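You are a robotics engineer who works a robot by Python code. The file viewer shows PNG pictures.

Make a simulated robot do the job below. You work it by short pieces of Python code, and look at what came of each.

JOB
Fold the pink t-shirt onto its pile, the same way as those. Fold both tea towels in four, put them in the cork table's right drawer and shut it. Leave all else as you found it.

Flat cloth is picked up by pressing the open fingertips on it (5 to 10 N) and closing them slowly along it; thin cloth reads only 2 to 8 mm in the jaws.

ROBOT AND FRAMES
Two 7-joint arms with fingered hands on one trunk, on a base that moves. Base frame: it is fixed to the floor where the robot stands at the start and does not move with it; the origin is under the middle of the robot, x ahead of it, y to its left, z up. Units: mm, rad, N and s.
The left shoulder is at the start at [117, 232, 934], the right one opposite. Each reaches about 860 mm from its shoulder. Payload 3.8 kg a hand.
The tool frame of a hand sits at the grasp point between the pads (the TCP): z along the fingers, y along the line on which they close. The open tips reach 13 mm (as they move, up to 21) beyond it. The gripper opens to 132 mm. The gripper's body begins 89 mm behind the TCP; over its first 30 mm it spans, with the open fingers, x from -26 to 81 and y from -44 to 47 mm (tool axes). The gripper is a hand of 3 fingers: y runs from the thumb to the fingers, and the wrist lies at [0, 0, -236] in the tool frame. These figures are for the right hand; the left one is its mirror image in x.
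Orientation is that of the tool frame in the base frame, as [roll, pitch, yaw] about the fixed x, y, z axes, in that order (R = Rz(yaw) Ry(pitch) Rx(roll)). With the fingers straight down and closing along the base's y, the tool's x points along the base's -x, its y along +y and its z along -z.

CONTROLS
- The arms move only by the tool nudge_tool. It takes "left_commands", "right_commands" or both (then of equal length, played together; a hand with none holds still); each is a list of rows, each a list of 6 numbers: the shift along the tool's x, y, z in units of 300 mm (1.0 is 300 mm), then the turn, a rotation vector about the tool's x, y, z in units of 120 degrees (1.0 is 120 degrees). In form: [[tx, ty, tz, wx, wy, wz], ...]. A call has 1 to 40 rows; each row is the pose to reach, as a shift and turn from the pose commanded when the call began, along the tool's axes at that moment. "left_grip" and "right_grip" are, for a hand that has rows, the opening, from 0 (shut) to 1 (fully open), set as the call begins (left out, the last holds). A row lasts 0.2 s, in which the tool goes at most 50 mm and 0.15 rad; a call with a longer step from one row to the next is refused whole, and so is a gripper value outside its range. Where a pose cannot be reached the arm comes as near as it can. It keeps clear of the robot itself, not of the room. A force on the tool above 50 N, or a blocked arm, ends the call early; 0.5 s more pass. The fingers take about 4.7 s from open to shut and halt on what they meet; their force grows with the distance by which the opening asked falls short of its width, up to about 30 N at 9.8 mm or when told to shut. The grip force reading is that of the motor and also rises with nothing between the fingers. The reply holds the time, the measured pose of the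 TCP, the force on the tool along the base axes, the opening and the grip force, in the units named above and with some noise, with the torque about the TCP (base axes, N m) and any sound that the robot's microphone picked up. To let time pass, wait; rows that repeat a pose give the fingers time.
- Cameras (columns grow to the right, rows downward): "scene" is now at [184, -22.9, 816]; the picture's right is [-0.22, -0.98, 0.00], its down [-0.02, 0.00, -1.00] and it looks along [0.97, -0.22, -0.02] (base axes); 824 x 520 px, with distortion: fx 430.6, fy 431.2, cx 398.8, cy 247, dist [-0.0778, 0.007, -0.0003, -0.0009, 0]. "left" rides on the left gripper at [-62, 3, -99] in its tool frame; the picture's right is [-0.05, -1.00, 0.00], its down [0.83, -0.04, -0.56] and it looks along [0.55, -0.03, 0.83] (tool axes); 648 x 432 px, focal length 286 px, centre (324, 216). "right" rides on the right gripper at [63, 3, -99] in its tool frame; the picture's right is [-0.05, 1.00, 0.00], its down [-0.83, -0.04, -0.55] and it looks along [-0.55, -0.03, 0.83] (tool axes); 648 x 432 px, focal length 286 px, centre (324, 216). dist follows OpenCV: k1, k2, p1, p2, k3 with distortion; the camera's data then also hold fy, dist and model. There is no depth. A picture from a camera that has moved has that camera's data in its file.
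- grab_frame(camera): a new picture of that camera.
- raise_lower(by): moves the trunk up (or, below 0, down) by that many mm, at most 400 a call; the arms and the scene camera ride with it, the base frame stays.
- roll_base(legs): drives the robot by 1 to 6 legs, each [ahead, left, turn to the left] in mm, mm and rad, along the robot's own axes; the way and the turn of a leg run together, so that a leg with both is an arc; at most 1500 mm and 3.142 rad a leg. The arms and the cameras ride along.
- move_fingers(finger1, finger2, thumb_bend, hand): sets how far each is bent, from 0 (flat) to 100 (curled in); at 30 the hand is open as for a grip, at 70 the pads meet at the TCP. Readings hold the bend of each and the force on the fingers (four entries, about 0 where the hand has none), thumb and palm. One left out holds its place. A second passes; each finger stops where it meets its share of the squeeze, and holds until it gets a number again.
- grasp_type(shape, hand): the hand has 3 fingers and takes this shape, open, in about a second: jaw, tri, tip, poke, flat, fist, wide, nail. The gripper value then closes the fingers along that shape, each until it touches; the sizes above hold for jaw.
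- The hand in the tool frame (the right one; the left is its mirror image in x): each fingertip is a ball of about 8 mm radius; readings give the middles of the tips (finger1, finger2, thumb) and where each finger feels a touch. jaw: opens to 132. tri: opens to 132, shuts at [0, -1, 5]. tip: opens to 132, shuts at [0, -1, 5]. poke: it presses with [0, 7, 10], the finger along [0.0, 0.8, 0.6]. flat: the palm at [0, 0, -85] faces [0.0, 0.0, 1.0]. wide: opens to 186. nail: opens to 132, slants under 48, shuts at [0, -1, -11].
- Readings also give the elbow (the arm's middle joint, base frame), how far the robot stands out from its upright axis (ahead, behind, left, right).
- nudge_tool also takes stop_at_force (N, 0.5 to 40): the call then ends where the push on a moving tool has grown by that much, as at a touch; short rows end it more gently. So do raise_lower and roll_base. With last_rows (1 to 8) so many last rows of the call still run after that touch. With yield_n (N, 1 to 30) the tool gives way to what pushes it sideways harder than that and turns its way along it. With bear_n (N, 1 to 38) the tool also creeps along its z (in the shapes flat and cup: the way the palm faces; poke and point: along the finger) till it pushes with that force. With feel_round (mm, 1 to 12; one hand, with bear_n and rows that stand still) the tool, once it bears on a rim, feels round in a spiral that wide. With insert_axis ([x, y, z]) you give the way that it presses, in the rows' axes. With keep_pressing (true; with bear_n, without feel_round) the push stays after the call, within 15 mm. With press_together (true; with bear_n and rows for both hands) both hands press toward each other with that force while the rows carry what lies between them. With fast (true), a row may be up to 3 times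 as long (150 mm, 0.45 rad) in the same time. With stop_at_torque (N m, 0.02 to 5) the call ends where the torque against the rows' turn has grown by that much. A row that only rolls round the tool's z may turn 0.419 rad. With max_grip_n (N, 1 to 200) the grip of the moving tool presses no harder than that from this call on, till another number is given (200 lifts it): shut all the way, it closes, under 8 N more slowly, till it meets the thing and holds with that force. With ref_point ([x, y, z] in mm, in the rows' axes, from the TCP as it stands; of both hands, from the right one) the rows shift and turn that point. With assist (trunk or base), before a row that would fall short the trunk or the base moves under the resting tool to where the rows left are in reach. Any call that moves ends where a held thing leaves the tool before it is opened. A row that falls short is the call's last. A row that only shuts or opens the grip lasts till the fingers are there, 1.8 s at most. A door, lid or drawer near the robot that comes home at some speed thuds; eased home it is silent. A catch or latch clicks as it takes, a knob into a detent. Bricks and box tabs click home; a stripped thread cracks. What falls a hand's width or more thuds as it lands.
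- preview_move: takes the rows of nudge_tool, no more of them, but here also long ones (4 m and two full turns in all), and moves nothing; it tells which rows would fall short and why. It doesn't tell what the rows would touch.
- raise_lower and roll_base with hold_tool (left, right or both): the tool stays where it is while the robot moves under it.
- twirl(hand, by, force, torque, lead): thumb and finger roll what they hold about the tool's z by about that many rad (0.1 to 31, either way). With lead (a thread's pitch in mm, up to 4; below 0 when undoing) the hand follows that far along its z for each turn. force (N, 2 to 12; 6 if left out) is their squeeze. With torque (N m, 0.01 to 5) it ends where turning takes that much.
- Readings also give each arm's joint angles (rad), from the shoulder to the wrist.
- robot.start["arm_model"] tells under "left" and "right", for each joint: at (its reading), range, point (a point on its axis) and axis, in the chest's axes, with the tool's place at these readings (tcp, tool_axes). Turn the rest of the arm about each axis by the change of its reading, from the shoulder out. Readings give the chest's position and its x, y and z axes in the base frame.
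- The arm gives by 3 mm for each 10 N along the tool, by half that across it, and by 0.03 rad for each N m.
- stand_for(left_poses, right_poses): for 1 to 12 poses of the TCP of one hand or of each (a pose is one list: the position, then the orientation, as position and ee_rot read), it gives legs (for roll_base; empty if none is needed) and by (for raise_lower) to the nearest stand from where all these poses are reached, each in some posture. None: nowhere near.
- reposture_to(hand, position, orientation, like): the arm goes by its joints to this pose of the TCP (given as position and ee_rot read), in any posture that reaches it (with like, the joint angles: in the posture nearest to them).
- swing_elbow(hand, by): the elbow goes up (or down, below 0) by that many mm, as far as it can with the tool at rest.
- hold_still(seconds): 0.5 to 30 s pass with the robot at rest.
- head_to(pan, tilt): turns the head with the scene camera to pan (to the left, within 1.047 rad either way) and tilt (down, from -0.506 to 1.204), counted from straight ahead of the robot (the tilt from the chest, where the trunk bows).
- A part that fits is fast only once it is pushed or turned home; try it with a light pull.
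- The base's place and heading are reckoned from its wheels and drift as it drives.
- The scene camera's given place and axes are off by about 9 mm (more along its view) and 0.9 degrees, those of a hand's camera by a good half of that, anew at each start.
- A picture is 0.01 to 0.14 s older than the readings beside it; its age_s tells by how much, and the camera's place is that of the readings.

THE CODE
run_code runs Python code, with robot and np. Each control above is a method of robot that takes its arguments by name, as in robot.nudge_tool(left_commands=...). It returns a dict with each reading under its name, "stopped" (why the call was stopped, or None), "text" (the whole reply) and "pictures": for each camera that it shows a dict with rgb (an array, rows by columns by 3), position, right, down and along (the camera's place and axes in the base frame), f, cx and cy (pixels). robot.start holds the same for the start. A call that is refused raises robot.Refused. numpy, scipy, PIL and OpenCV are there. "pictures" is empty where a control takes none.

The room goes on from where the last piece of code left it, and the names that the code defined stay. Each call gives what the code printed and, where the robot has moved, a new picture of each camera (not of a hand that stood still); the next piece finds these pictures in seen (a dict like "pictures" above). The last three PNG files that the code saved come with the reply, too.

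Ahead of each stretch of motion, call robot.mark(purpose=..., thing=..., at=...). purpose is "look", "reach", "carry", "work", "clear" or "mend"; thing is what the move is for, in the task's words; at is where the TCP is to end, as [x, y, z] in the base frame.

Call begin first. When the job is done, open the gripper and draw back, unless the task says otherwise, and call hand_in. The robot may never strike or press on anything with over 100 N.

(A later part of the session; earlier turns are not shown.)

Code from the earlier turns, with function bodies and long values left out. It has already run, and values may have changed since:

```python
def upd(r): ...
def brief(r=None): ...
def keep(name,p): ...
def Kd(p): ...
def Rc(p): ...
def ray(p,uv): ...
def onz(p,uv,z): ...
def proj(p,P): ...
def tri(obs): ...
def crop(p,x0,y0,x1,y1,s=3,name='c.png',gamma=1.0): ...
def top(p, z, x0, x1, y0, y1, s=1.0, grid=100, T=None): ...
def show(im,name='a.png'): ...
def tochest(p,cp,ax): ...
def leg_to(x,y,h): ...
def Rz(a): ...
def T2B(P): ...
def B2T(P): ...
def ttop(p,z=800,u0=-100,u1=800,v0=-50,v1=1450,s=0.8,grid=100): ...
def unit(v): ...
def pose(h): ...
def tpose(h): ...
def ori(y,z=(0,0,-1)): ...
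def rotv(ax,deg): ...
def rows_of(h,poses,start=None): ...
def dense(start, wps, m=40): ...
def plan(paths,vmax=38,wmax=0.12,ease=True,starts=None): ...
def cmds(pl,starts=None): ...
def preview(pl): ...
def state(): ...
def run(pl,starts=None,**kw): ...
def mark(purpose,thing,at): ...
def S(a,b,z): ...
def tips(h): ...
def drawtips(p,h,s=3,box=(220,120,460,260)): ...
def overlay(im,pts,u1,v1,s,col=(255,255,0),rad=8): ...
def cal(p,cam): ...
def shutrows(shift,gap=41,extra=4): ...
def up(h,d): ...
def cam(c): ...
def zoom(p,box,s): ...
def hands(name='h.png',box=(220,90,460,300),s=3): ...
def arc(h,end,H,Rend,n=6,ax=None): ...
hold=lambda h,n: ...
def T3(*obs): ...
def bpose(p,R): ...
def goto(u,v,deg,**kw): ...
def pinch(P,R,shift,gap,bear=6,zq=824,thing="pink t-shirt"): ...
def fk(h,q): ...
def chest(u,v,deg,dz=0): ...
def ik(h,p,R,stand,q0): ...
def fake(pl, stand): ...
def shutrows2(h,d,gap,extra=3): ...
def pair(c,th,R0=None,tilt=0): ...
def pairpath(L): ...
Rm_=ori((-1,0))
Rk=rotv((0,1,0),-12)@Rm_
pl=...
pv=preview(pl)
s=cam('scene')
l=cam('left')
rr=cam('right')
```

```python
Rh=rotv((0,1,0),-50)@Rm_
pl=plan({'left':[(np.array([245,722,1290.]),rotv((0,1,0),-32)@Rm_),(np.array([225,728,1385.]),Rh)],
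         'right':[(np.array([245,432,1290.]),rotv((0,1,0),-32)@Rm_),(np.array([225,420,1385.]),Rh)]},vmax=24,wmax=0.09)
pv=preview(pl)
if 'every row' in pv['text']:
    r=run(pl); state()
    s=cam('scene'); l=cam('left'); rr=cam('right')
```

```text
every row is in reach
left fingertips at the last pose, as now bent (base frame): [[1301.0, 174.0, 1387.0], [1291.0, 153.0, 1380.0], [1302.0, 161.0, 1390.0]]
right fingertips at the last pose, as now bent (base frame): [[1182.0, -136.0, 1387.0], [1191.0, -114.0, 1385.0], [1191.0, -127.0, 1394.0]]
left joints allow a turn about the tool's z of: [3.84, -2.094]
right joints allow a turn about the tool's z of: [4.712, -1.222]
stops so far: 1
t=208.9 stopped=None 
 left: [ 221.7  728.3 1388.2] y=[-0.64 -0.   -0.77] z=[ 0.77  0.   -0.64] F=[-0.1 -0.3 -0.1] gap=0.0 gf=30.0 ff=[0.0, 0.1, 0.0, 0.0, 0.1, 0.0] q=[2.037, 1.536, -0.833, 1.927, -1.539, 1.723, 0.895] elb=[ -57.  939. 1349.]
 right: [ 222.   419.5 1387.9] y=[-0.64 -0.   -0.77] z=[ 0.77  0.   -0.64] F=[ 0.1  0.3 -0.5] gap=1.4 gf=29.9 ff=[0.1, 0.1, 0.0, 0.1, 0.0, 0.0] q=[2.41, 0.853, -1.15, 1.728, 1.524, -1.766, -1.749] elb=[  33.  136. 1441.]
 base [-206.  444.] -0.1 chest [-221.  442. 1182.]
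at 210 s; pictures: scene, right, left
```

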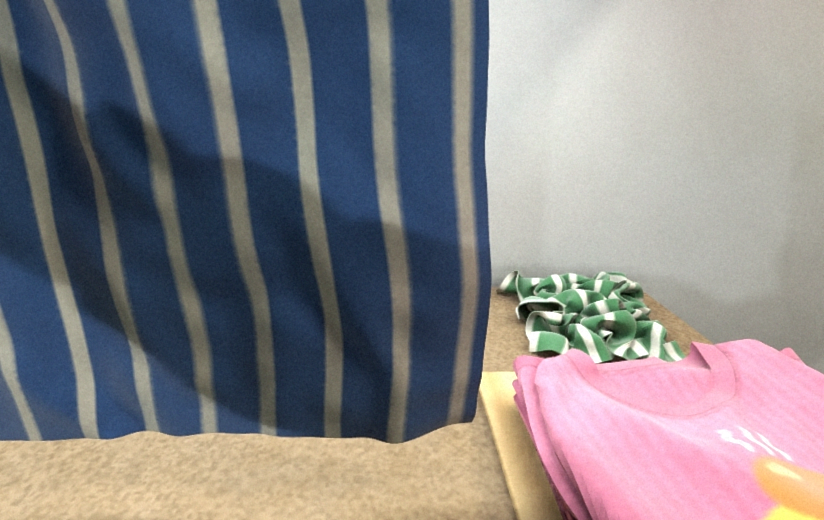

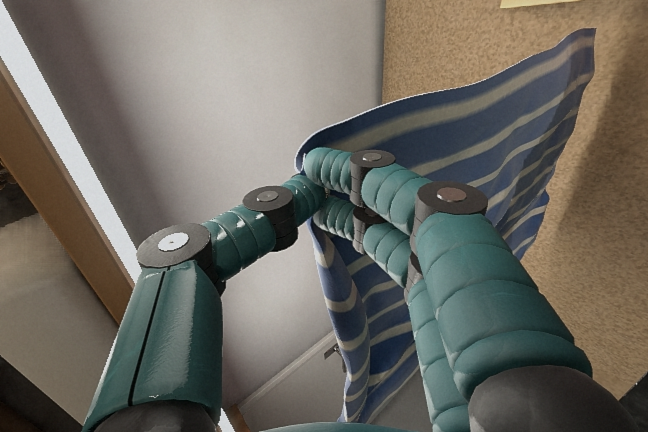

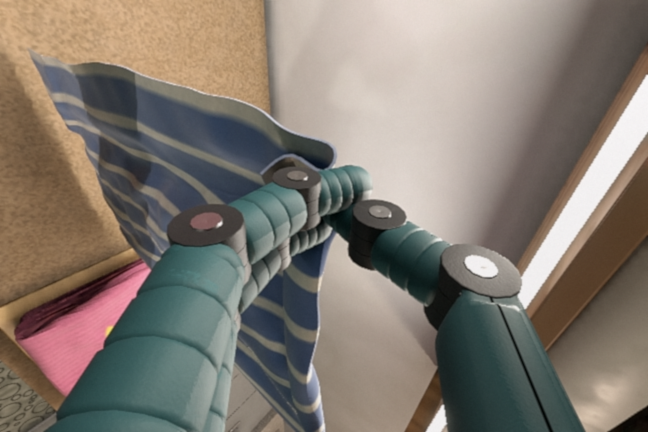

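```python
print('bottom R',T3((s,(475,421)),(rr,(595,29))))
mark("carry","blue tea towel",[45,1105,1360])
r=goto(-300,900,0); print(r['stopped'])
if not r['stopped']:
    upd(robot.head_to(pan=0.0,tilt=0.85)); state()
    s=cam('scene'); l=cam('left'); rr=cam('right')
    show(ttop(s,803,-100,400,600,1300,1.2,50),'a.png')
```

```text
bottom R (array([266.3, 387.7, 870.9]), [1.0, 1.0])
leg [-93.91 455.7    0.  ]
None
t=216.2 stopped=None 
 left: [ 124.1 1184.4 1387.9] y=[-0.64 -0.   -0.77] z=[ 0.77  0.   -0.64] F=[-0.4 -0.4  0.1] gap=0.0 gf=29.7 ff=[0.0, 0.1, 0.0, 0.0, 0.0, 0.0] q=[2.037, 1.536, -0.833, 1.929, -1.538, 1.723, 0.897] elb=[-155. 1395. 1349.]
 right: [ 124.8  875.9 1388.1] y=[-0.64 -0.   -0.77] z=[ 0.77  0.   -0.64] F=[-0.2  0.2 -0.4] gap=1.4 gf=30.1 ff=[0.0, 0.1, 0.1, 0.0, 0.0, 0.0] q=[2.41, 0.853, -1.15, 1.728, 1.524, -1.768, -1.747] elb=[ -64.  593. 1441.]
 base [-301.  899.] 0.3 chest [-318.  898. 1182.]
at 216 s; pictures: scene, right, left, a.png
```

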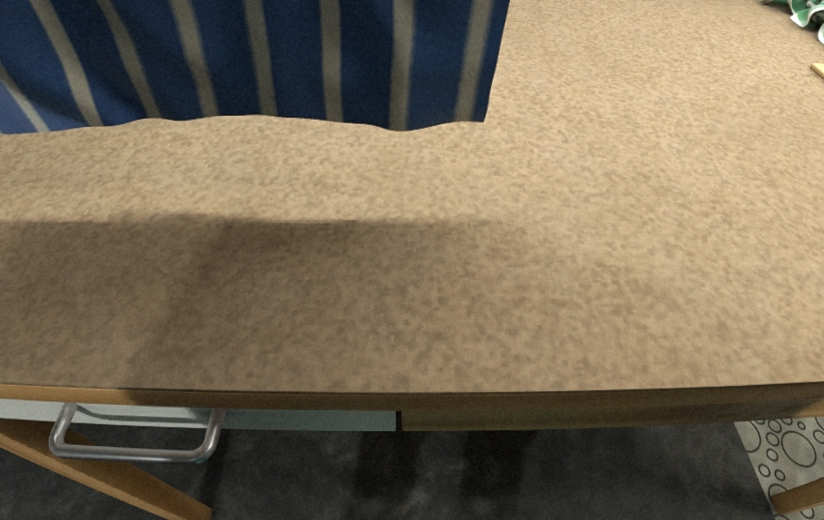

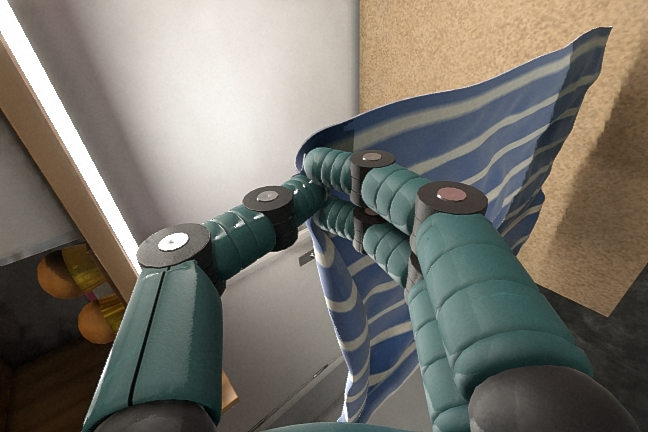

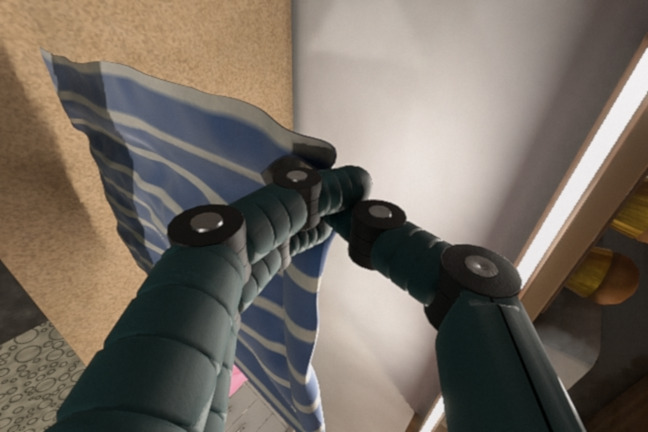

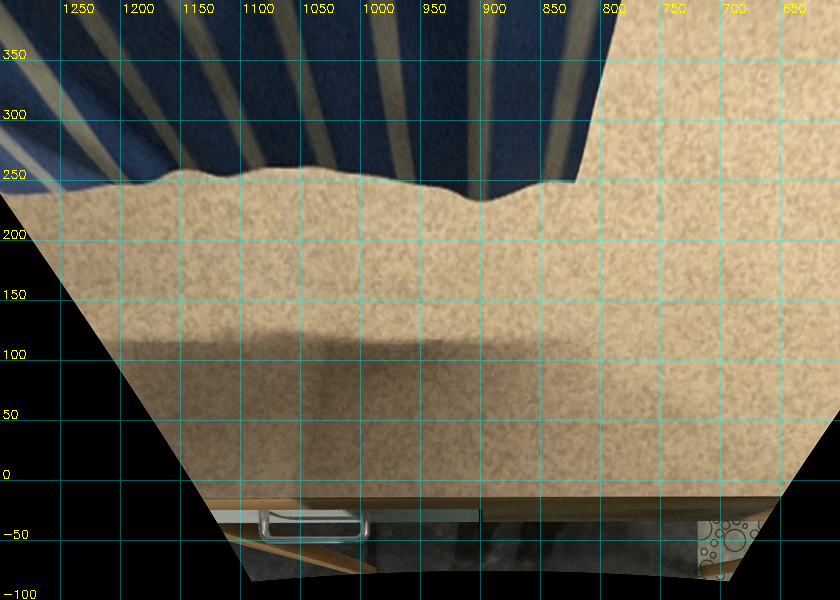

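```python
def two(L,vc,half,R0=None):
    R0=Rm_ if R0 is None else R0
    return {'left':[(np.array([u,vc+half,z],float),rotv((0,1,0),t)@R0) for u,z,t in L],'right':[(np.array([u,vc-half,z],float),rotv((0,1,0),t)@R0) for u,z,t in L]}
L1=[(0,1345,-45)]
L2=[(40,1314,-45),(112,1268,-42),(215,1170,-38),(315,1070,-35),(355,1032,-35)]
L3=[(250,1010,-35),(140,930,-35),(80,845,-35)]
pv=preview(plan(two(L1+L2+L3,935,156),vmax=24))
if 'every row' in pv['text']:
    mark("work","blue tea towel",[355,1091,1032])
    r=run(plan(two(L1,935,156),vmax=16)); r=run(plan(two(L2,935,156),vmax=22)); state()
    s=cam('scene'); l=cam('left'); rr=cam('right')
    show(ttop(s,803,-50,450,650,1250,1.4,50),'a.png')
```

```text
every row is in reach
left fingertips at the last pose, as now bent (base frame): [[1304.0, 563.0, 850.0], [1289.0, 543.0, 837.0], [1300.0, 551.0, 845.0]]
right fingertips at the last pose, as now bent (base frame): [[1179.0, 251.0, 843.0], [1188.0, 273.0, 841.0], [1189.0, 260.0, 849.0]]
left joints allow a turn about the tool's z of: [4.363, -1.571]
right joints allow a turn about the tool's z of: [4.538, -1.396]
stops so far: 1
left joints allow a turn about the tool's z of: [4.014, -2.094]
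right joints allow a turn about the tool's z of: [6.283, -1.047]
stops so far: 1
t=225.1 stopped=None 
 left: [ 353.5 1089.6 1030.6] y=[-0.82  0.   -0.57] z=[ 0.57  0.   -0.82] F=[-0.7 -0.2  0.3] gap=0.0 gf=29.4 ff=[0.0, 0.0, 0.0, 0.0, 0.0, 0.0] q=[1.635, 0.96, -1.351, 1.485, -1.943, 1.145, 0.984] elb=[   2. 1297. 1235.]
 right: [ 354.8  779.7 1032. ] y=[-0.82  0.   -0.57] z=[ 0.57 -0.   -0.82] F=[-0.1 -0.1 -0.3] gap=1.4 gf=29.8 ff=[0.1, 0.0, 0.1, 0.0, 0.0, 0.1] q=[1.738, 0.813, -1.449, 1.428, 1.213, -1.154, -2.033] elb=[  26.  553. 1249.]
 base [-301.  899.] 0.3 chest [-318.  898. 1182.]
at 226 s; pictures: scene, right, left, a.png
```

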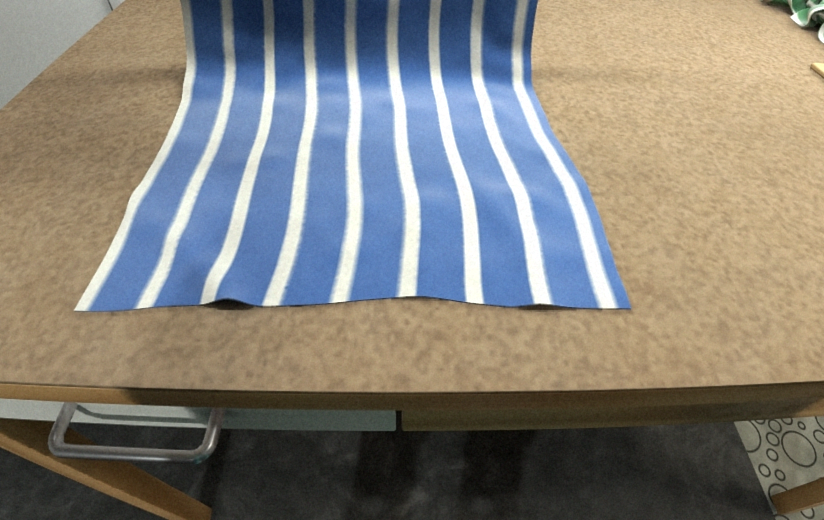

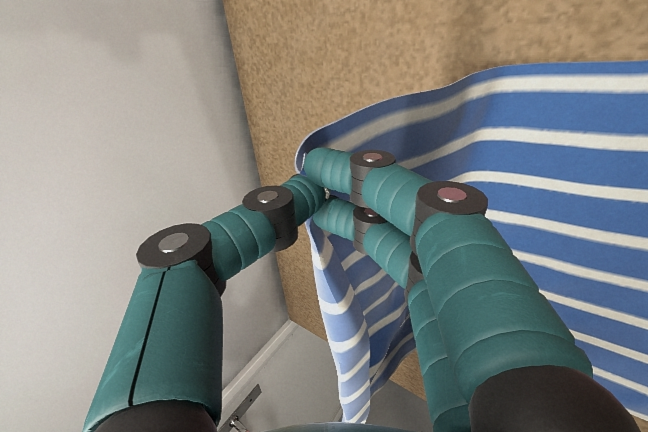

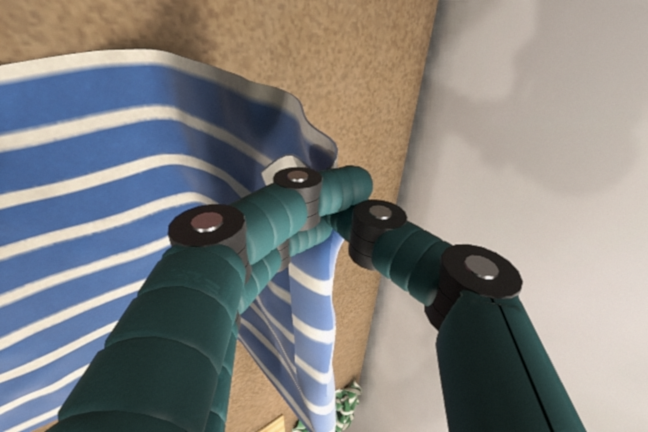

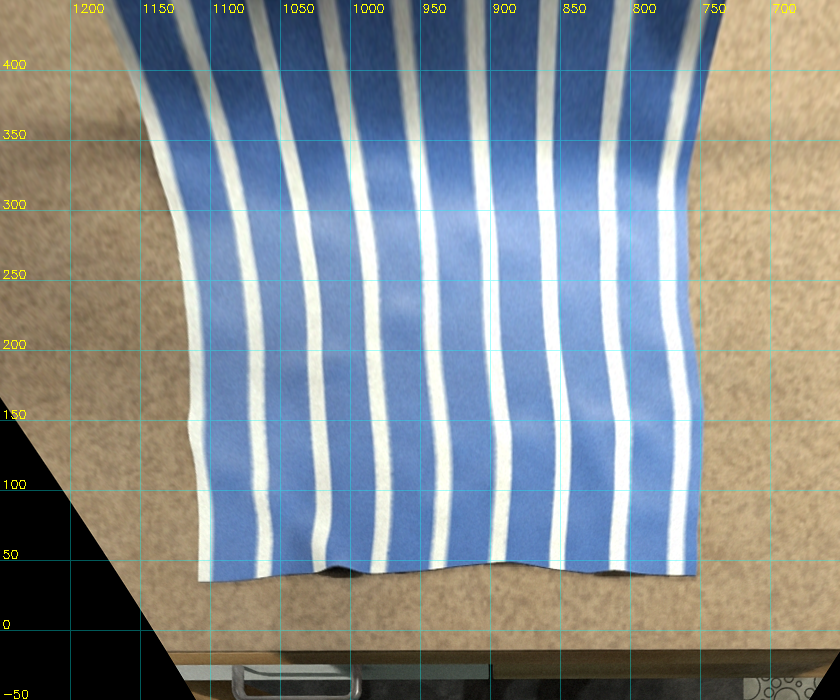

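```python
L3=[(262,1022,-35),(160,962,-36),(92,880,-38),(72,836,-40)]
pl=plan(two(L3,932,157),vmax=22); pv=preview(pl)
if 'every row' in pv['text']:
    mark("work","blue tea towel",[72,1089,836])
    r=run(pl); state()
    s=cam('scene'); l=cam('left'); rr=cam('right')
    show(ttop(s,805,-50,450,650,1250,1.4,50),'a.png')
    print(proj(s,np.r_[tips('left'),tips('right')]).round())
```

```text
left hand would fall short: row 20 (row 20: joint 5 at its end (1 is at the shoulder); short by 8.0 mm and 0.017 rad; another posture of the arm reaches the last pose; with assist the robot looks for a place from which the rows are in reach)
left fingertips at the last pose, as now bent (base frame): [[1294.0, 564.0, 842.0], [1279.0, 544.0, 829.0], [1291.0, 553.0, 838.0]]
right fingertips at the last pose, as now bent (base frame): [[1170.0, 249.0, 834.0], [1179.0, 272.0, 833.0], [1180.0, 258.0, 840.0]]
at 226 s; pictures: scene
```

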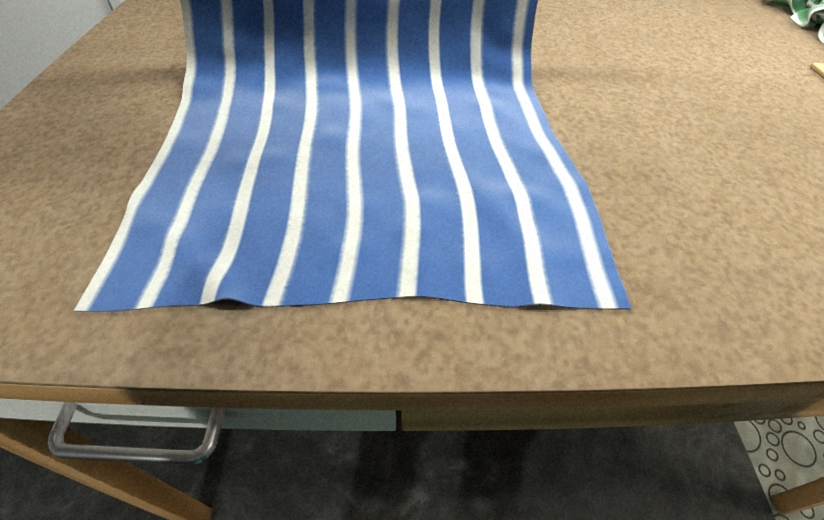

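```python
L3=[(262,1022,-34),(160,962,-32),(92,880,-30),(72,834,-28)]
pl=plan(two(L3,932,157),vmax=22); pv=preview(pl)
if 'every row' in pv['text']:
    mark("work","blue tea towel",[72,1089,834])
    r=run(pl); state()
    s=cam('scene'); l=cam('left'); rr=cam('right')
    show(ttop(s,805,-50,450,650,1250,1.4,50),'a.png')
    print(proj(s,np.r_[tips('left'),tips('right')]).round())
```

```text
every row is in reach
left fingertips at the last pose, as now bent (base frame): [[1295.0, 564.0, 839.0], [1278.0, 544.0, 828.0], [1291.0, 553.0, 835.0]]
right fingertips at the last pose, as now bent (base frame): [[1170.0, 249.0, 832.0], [1178.0, 272.0, 830.0], [1181.0, 258.0, 836.0]]
left joints allow a turn about the tool's z of: [5.585, -2.269]
right joints allow a turn about the tool's z of: [5.585, -2.793]
stops so far: 1
t=230.0 stopped=None 
 left: [  70.9 1088.8  835.3] y=[-0.88 -0.   -0.47] z=[ 0.47 -0.   -0.88] F=[-0.3 -0.1  0.7] gap=0.0 gf=29.7 ff=[0.0, 0.1, 0.0, 0.1, 0.0, 0.0] q=[1.208, 1.127, -1.559, 2.389, -2.564, 1.319, 1.735] elb=[ -60. 1371. 1143.]
 right: [ 72.2 774.  834. ] y=[-0.88  0.   -0.47] z=[ 0.47  0.   -0.88] F=[-0.1  0.3 -0.1] gap=1.4 gf=30.0 ff=[0.0, 0.0, 0.0, 0.1, 0.0, 0.0] q=[1.391, 0.892, -1.695, 2.321, 0.634, -1.386, -1.208] elb=[1.000e+00 4.970e+02 1.151e+03]
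 base [-301.  899.] 0.3 chest [-318.  898. 1182.]
[[ 87. 224.]
 [122. 246.]
 [105. 230.]
 [616. 237.]
 [579. 238.]
 [596. 224.]]
at 230 s; pictures: scene, right, left, a.png
```

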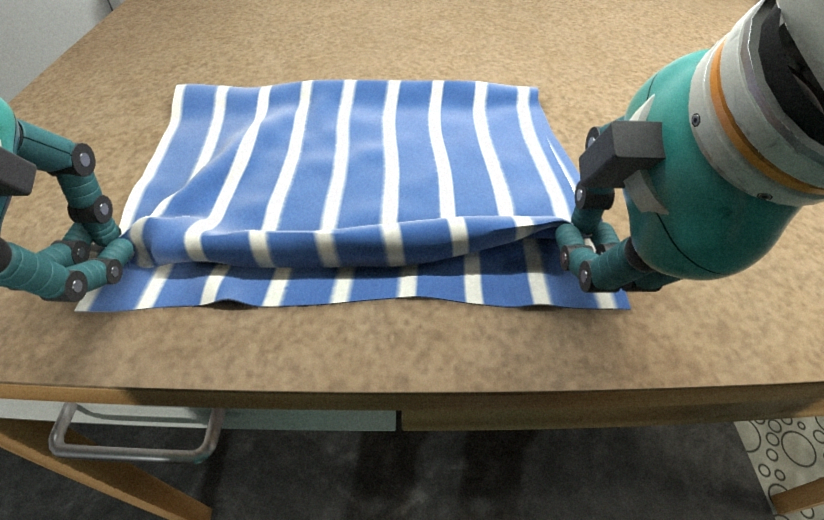

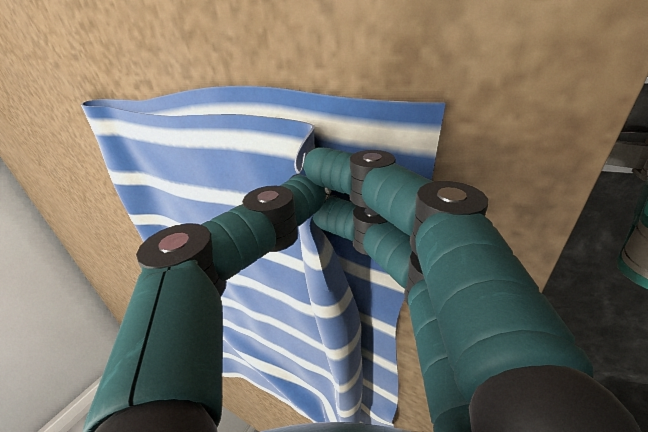

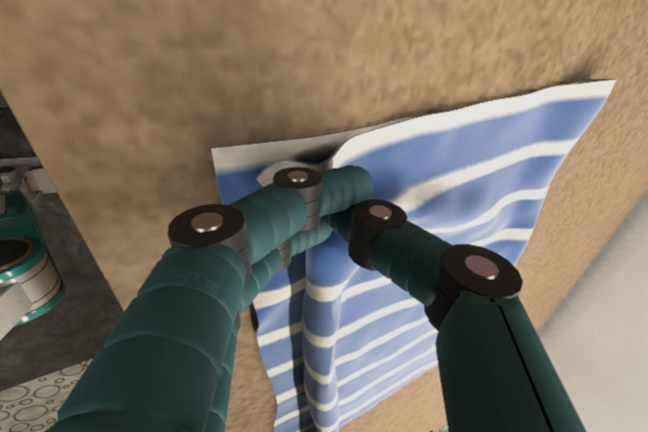

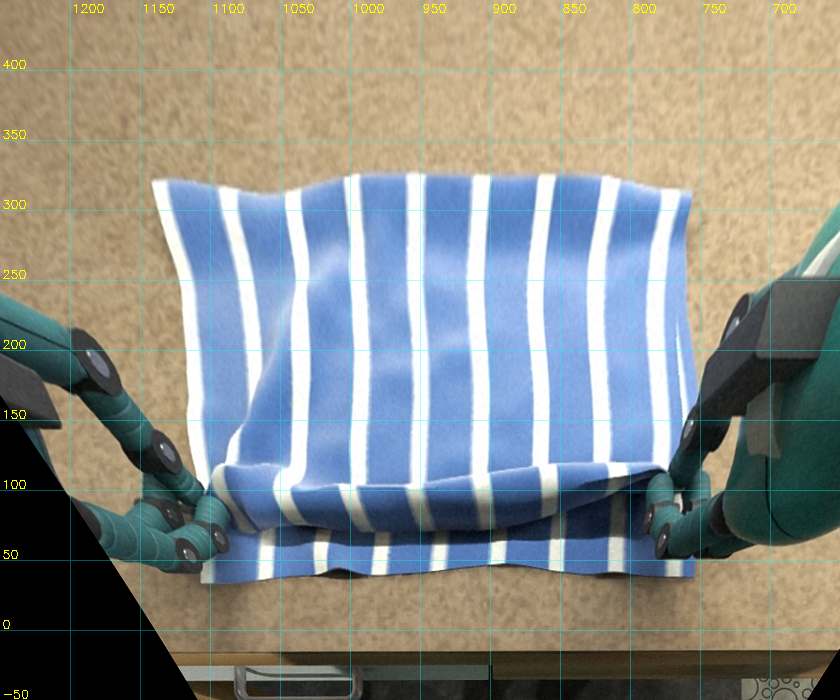

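```python
crop(s,60,180,660,320,2,'a.png'); show(np.hstack([zoom(l,(200,120,440,432),3),zoom(rr,(220,90,460,402),3)]),'b.png')
print(B2T(onz(l,(212,148),803)).round(),B2T(onz(rr,(445,102),803)).round(), B2T(onz(l,(615,80),807)).round(),B2T(onz(rr,(82,103),807)).round())
```

```text
[  34. 1108.  803.] [ 37. 742. 803.] [ 348. 1126.  807.] [299. 758. 807.]
at 230 s; pictures: a.png, b.png
```

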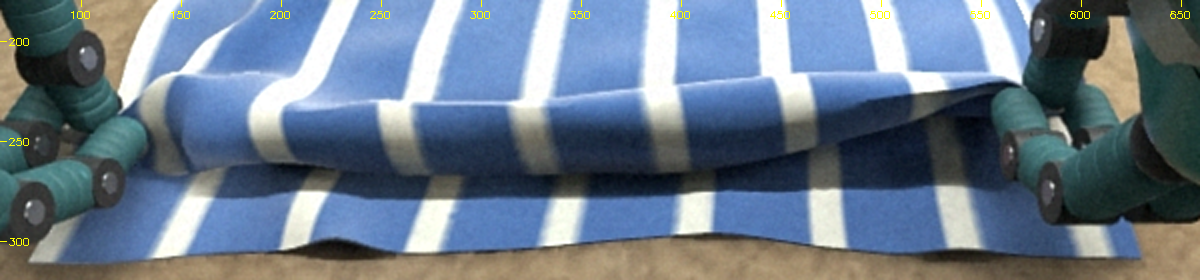

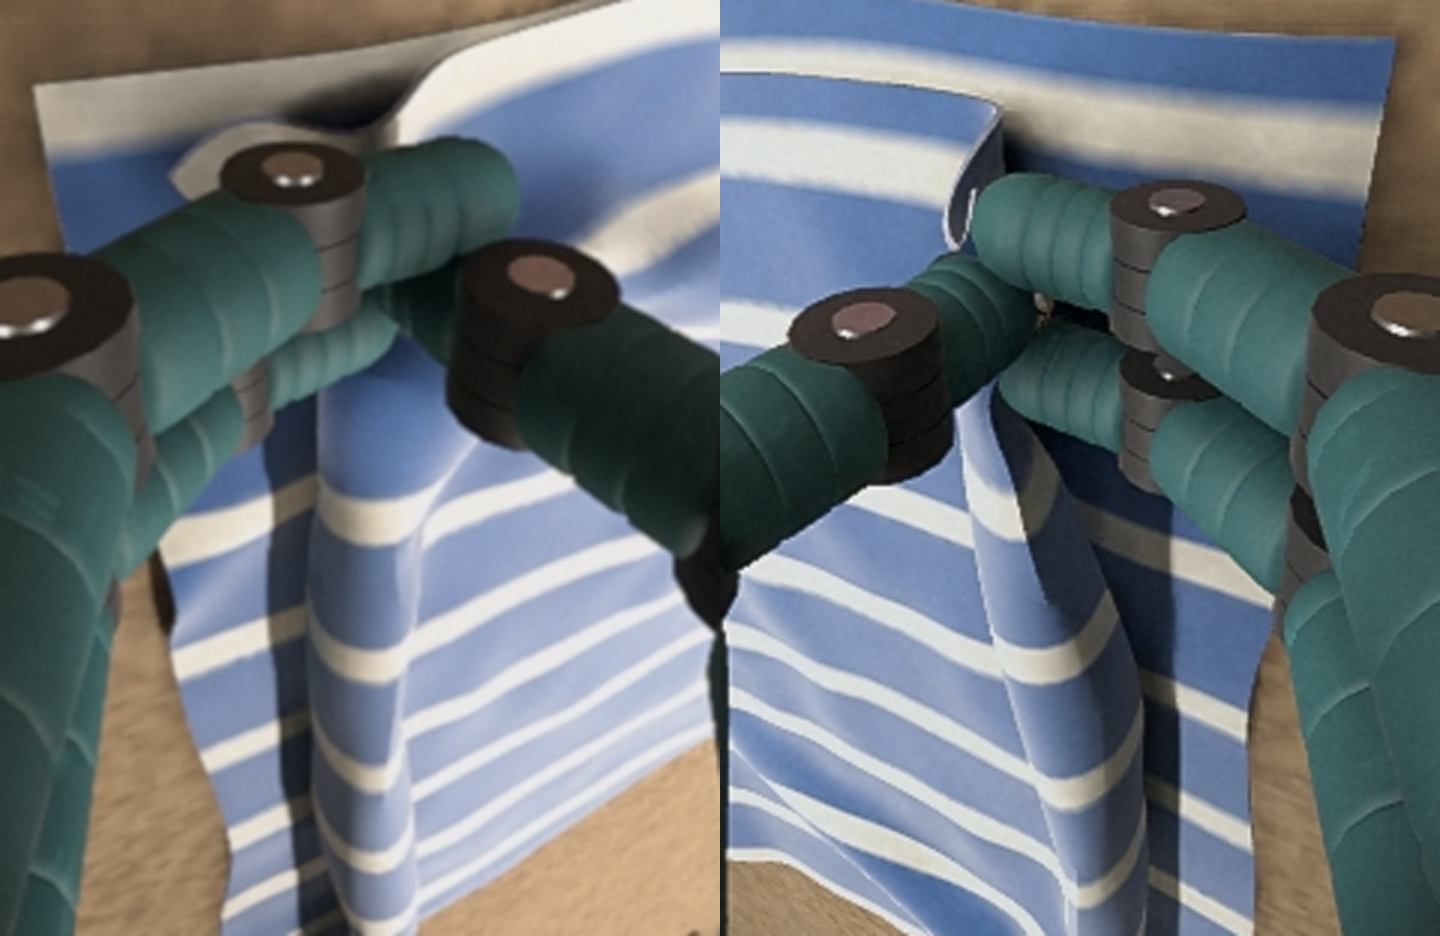

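```python
pl=plan(two([(59,828,-22)],932,159),vmax=7,wmax=0.06); pv=preview(pl)
if 'every row' in pv['text']:
    r=run(pl); mark("clear","blue tea towel",[60,1090,950])
    pl=plan(two([(42,827,-12),(14,830,-2),(5,860,0),(70,950,0)],932,159),vmax=16,wmax=0.08)
    pl={h:hold(h,3)+v for h,v in pl.items()}
    pv=preview(pl)
    if 'every row' in pv['text']:
        r=run(pl,left_grip=0.2,right_grip=0.2); state()
        s=cam('scene'); l=cam('left'); rr=cam('right')
        show(ttop(s,805,-50,450,650,1250,1.4,50),'a.png')
```

```text
every row is in reach
left fingertips at the last pose, as now bent (base frame): [[1285.0, 570.0, 831.0], [1267.0, 551.0, 821.0], [1280.0, 559.0, 827.0]]
right fingertips at the last pose, as now bent (base frame): [[1157.0, 253.0, 825.0], [1165.0, 276.0, 824.0], [1168.0, 262.0, 829.0]]
left joints allow a turn about the tool's z of: [5.411, -2.269]
right joints allow a turn about the tool's z of: [5.76, -2.618]
stops so far: 1
every row is in reach
left fingertips at the last pose, as now bent (base frame): [[1296.0, 565.0, 951.0], [1275.0, 547.0, 945.0], [1290.0, 554.0, 947.0]]
right fingertips at the last pose, as now bent (base frame): [[1166.0, 249.0, 947.0], [1174.0, 272.0, 946.0], [1178.0, 257.0, 948.0]]
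left joints allow a turn about the tool's z of: [4.189, -1.745]
right joints allow a turn about the tool's z of: [4.712, -1.222]
stops so far: 1
t=237.3 stopped=None 
 left: [  71.  1091.2  949.2] y=[-1.  0.  0.] z=[-0.  0. -1.] F=[-0.4  0.1  0.3] gap=27.1 gf=0.0 ff=[0.0, 0.1, 0.0, 0.1, 0.0, 0.0] q=[1.559, 1.203, -1.396, 2.135, -1.515, 1.391, 1.253] elb=[ -47. 1360. 1238.]
 right: [ 69.7 772.6 949.9] y=[-1.  0.  0.] z=[-0. -0. -1.] F=[ 0.3  0.3 -0.6] gap=27.6 gf=0.1 ff=[0.0, 0.0, 0.0, 0.0, 0.1, 0.0] q=[1.667, 1.018, -1.466, 2.091, 1.644, -1.365, -1.73] elb=[  -5.  491. 1246.]
 base [-301.  899.] 0.3 chest [-318.  898. 1182.]
at 237 s; pictures: scene, right, left, a.png
```

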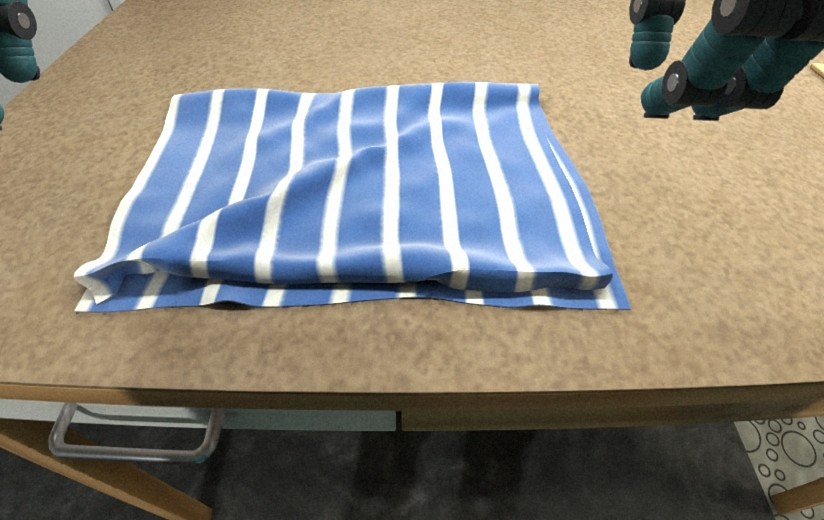

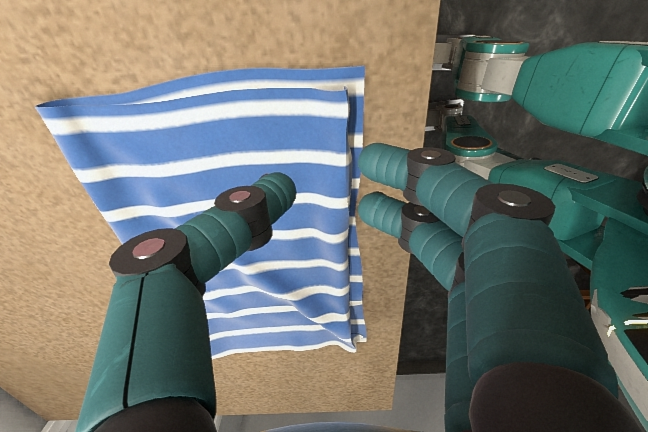

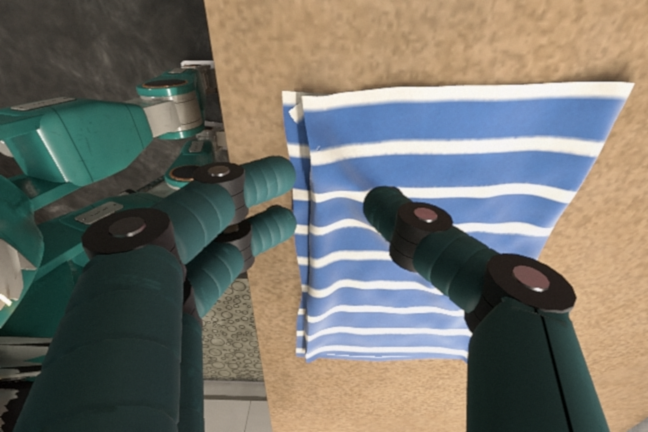

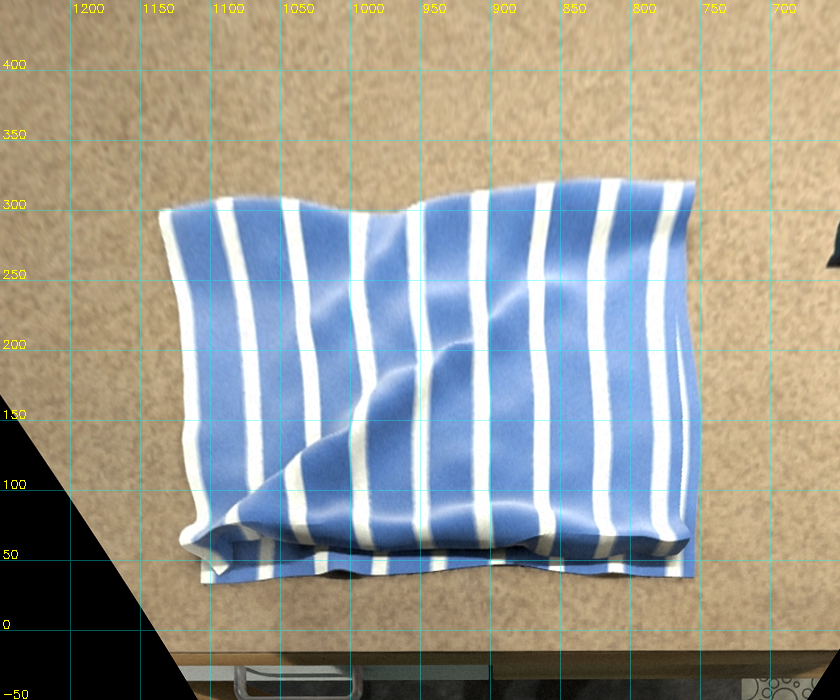

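```python
print(B2T(onz(rr,[(364,67),(346,88),(37,106)],804)).round(), B2T(onz(l,[(282,92),(300,96),(633,83)],804)).round())
Rv=ori((0,1)); R3=rotv((1,0,0),3)@Rv
Re=rotv((1,0,0),-36)@Rv
for st,st2 in [((-245,850,19),(-245,1075,19)),((-245,820,22),(-245,1060,22))]:
    A=fake({'left':[((78,765,900),Rv),((78,765,816),R3),((78,800,920),rotv((1,0,0),-12)@Rv)],'right':[((285,770,900),Rv),((285,770,816),R3),((285,800,920),rotv((1,0,0),-12)@Rv)]},st)
    B=fake({'left':[((78,1092,830),Re),((78,1125,850),Rv)],'right':[((285,1105,830),Re),((285,1140,850),Rv)]},st2)
    pl={h:A[h]+B[h] for h in A}; print(st,st2); r=robot.preview_move(**cmds(pl)); print(r['text'].split('left fingertips')[0])
```

```text
[[ 38. 743. 804.]
 [ 52. 758. 804.]
 [308. 758. 804.]] [[  35. 1107.  804.]
 [  49. 1105.  804.]
 [ 308. 1128.  804.]]
(-245, 850, 19) (-245, 1075, 19)
every row is in reach

(-245, 820, 22) (-245, 1060, 22)
every row is in reach
at 237 s; pictures: scene
```

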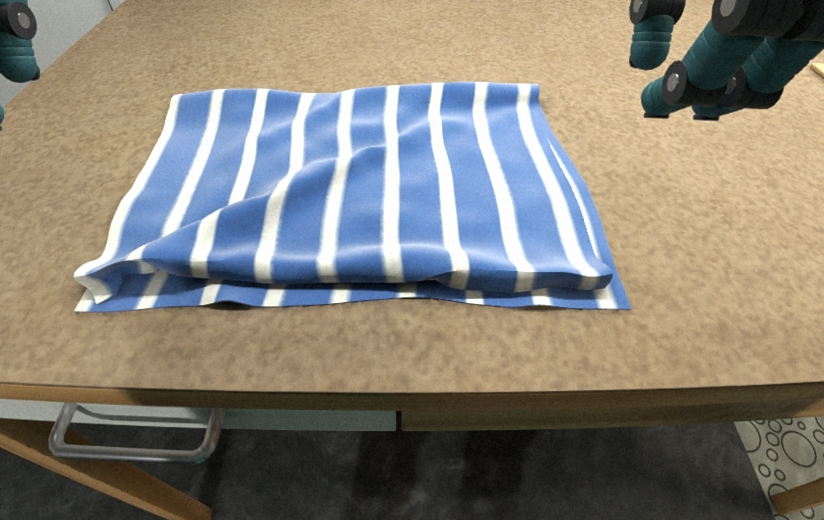

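```python
mark("reach","blue tea towel",[75,762,816])
r=goto(-245,840,20); print(r['stopped'])
if not r['stopped']:
    pl=plan({'left':[(np.array([95,950,925.]),ori((-0.6,0.8))),(np.array([75,762,872.]),R3)],'right':[(np.array([240,800,925.]),ori((-0.6,0.8))),(np.array([283,770,872.]),R3)]},vmax=32,wmax=0.11)
    pv=preview(pl)
    if 'every row' in pv['text']:
        r=run(pl,left_grip=0.3,right_grip=0.3); upd(robot.head_to(pan=-0.15,tilt=0.85)); state()
        s=cam('scene'); l=cam('left'); rr=cam('right'); tp=np.r_[B2T(tips('left')),B2T(tips('right'))]
        show(np.hstack([overlay(ttop(l,804,0,200,670,870,3,20),tp,200,870,3),overlay(ttop(rr,804,170,370,670,870,3,20),tp,370,870,3)]),'a.png')
```

```text
leg [ 45.05 -67.84   0.34]
None
every row is in reach
left fingertips at the last pose, as now bent (base frame): [[1190.0, 264.0, 869.0], [1167.0, 272.0, 869.0], [1163.0, 227.0, 867.0]]
right fingertips at the last pose, as now bent (base frame): [[1363.0, 206.0, 868.0], [1386.0, 197.0, 868.0], [1359.0, 161.0, 867.0]]
left joints allow a turn about the tool's z of: [2.793, -3.142]
right joints allow a turn about the tool's z of: [3.316, -2.618]
stops so far: 1
t=245.5 stopped=None 
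 left: [ 75.5 762.3 872.1] y=[-0.    1.    0.05] z=[-0.    0.05 -1.  ] F=[-0.4 -0.3  0.1] gap=39.1 gf=0.0 ff=[0.1, 0.1, 0.0, 0.0, 0.0, 0.1] q=[1.73, -0.03, -1.478, 1.452, -1.628, 1.415, -0.093] elb=[  18. 1038. 1170.]
 right: [282.7 771.1 872.1] y=[-0.    1.    0.05] z=[-0.    0.05 -1.  ] F=[ 0.1  0.  -0.1] gap=40.2 gf=0.1 ff=[0.1, 0.0, 0.0, 0.0, 0.0, 0.1] q=[1.471, 1.14, -1.534, 1.712, 1.613, -1.183, -0.353] elb=[ 160.  505. 1207.]
 base [-245.  837.] 19.9 chest [-261.  834. 1182.]
at 246 s; pictures: scene, right, left, a.png
```

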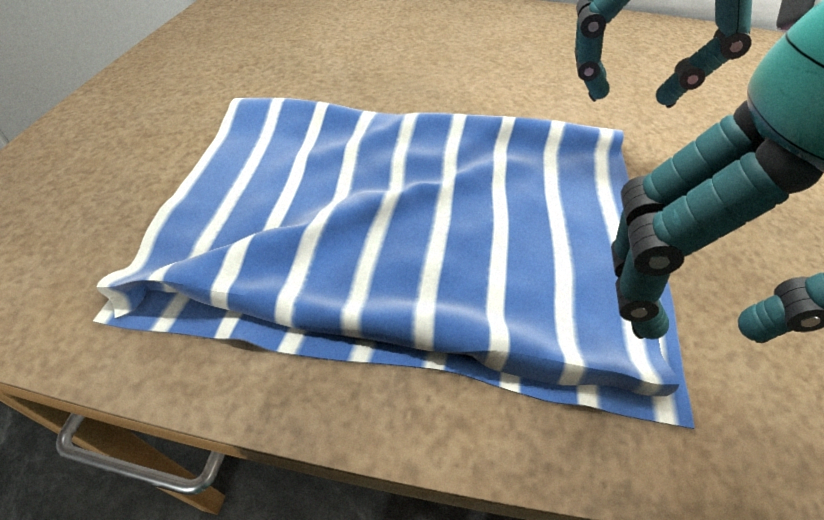

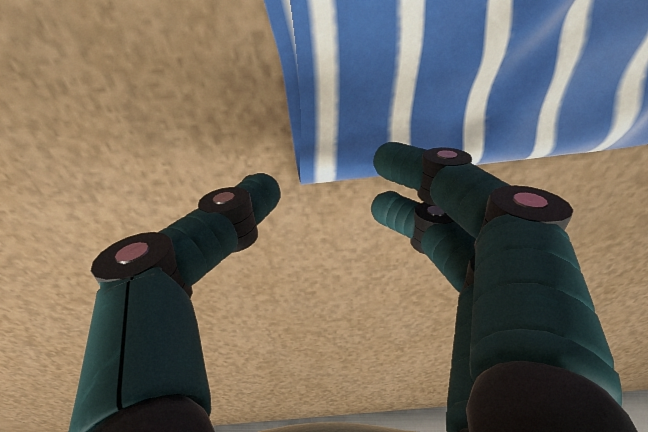

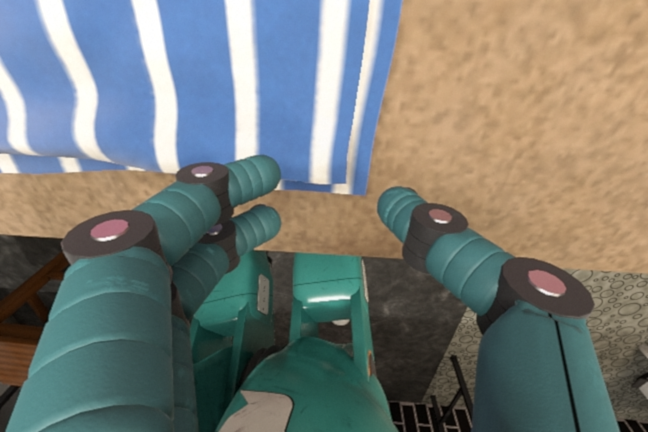

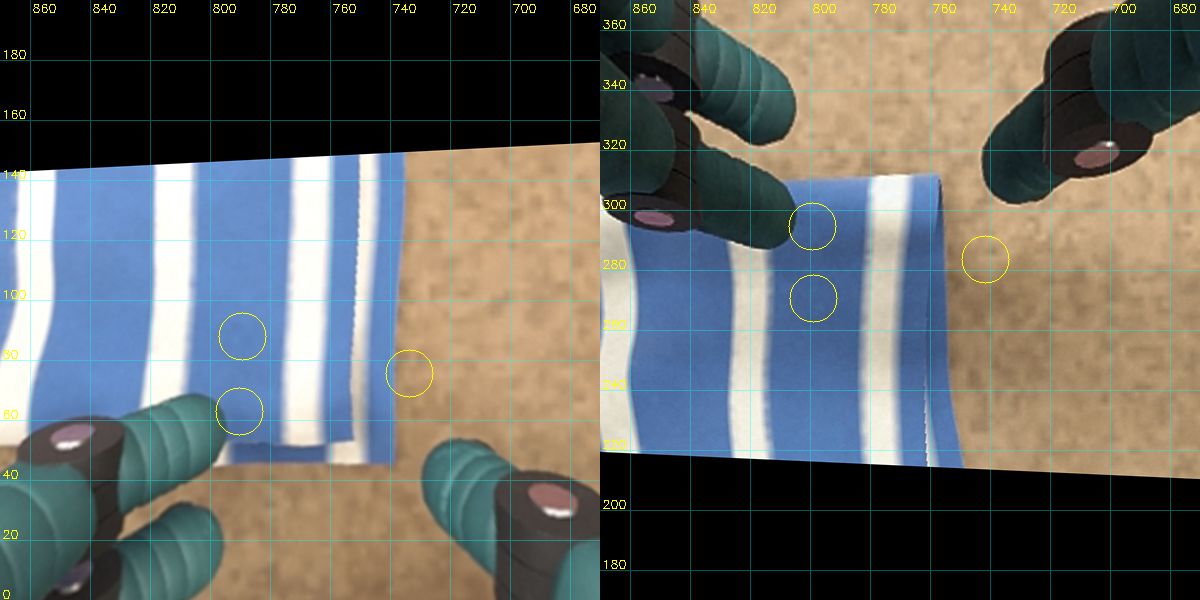

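```python
pinch({'left':(80,757,822),'right':(281,774,820)},{'left':R3,'right':R3},{'left':13,'right':13},40,bear=6)
mark("work","blue tea towel",[80,1092,830])
pl=plan({'left':[up('left',(0,6,40))],'right':[up('right',(0,6,40))]},vmax=12)
r=run(pl); state(); hands()
```

```text
left joints allow a turn about the tool's z of: [2.793, -3.142]
right joints allow a turn about the tool's z of: [3.316, -2.618]
stops so far: 1
t=248.4 stopped=None 
 left: [ 79.9 757.1 817.9] y=[-0.    1.    0.05] z=[-0.    0.05 -1.  ] F=[ 0.9 -0.5  5.6] gap=40.2 gf=0.0 ff=[0.1, 0.0, 0.0, 0.0, 2.6, 0.0] q=[1.649, -0.105, -1.564, 1.332, -1.681, 1.347, -0.136] elb=[  11. 1022. 1139.]
 right: [280.6 774.  814. ] y=[0.   1.   0.05] z=[ 0.    0.05 -1.  ] F=[-0.7 -1.3  8.1] gap=40.7 gf=0.1 ff=[0.0, 0.0, 0.0, 0.0, 6.9, 0.1] q=[1.395, 1.063, -1.59, 1.646, 1.545, -1.077, -0.34] elb=[ 165.  518. 1178.]
 base [-245.  837.] 19.9 chest [-262.  834. 1183.]
t=251.1 stopped=None 
 left: [ 80.  770.5 818.6] y=[-0.    1.    0.06] z=[-0.    0.06 -1.  ] F=[ 0.3 -0.6  0.3] gap=0.0 gf=30.0 ff=[0.1, 0.0, 0.0, 0.0, 0.1, 0.1] q=[1.649, -0.063, -1.569, 1.382, -1.686, 1.344, -0.129] elb=[  13. 1036. 1140.]
 right: [279.6 789.3 814.2] y=[0.   1.   0.06] z=[ 0.    0.06 -1.  ] F=[-1.   1.   1.9] gap=0.5 gf=30.1 ff=[0.1, 0.0, 0.1, 0.0, 0.0, 0.0] q=[1.403, 1.033, -1.581, 1.634, 1.543, -1.086, -0.321] elb=[ 168.  528. 1176.]
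 base [-245.  837.] 19.9 chest [-261.  834. 1182.]
[[[-11.9, -4.0, 3.2], [12.2, -2.0, 1.9], [0.1, -6.7, 2.5]], [[11.8, -0.6, 3.6], [-12.6, 0.0, 2.9], [0.0, -11.3, 3.4]]]
left joints allow a turn about the tool's z of: [2.793, -3.142]
right joints allow a turn about the tool's z of: [3.316, -2.618]
stops so far: 1
t=253.2 stopped=None 
 left: [ 79.6 776.8 857.4] y=[-0.    1.    0.06] z=[-0.    0.06 -1.  ] F=[-0.3 -0.2  0.3] gap=2.5 gf=12.8 ff=[0.0, 0.0, 0.0, 0.0, 0.0, 0.0] q=[1.705, -0.009, -1.511, 1.459, -1.641, 1.395, -0.108] elb=[  19. 1047. 1164.]
 right: [280.2 793.6 853.4] y=[0.   1.   0.06] z=[ 0.    0.06 -1.  ] F=[-0.2  0.  -0.1] gap=0.5 gf=30.3 ff=[0.0, 0.0, 0.0, 0.1, 0.1, 0.0] q=[1.456, 1.066, -1.546, 1.674, 1.583, -1.155, -0.311] elb=[ 168.  524. 1195.]
 base [-245.  837.] 19.9 chest [-261.  834. 1182.]
at 253 s; pictures: scene, right, left, h.png
```

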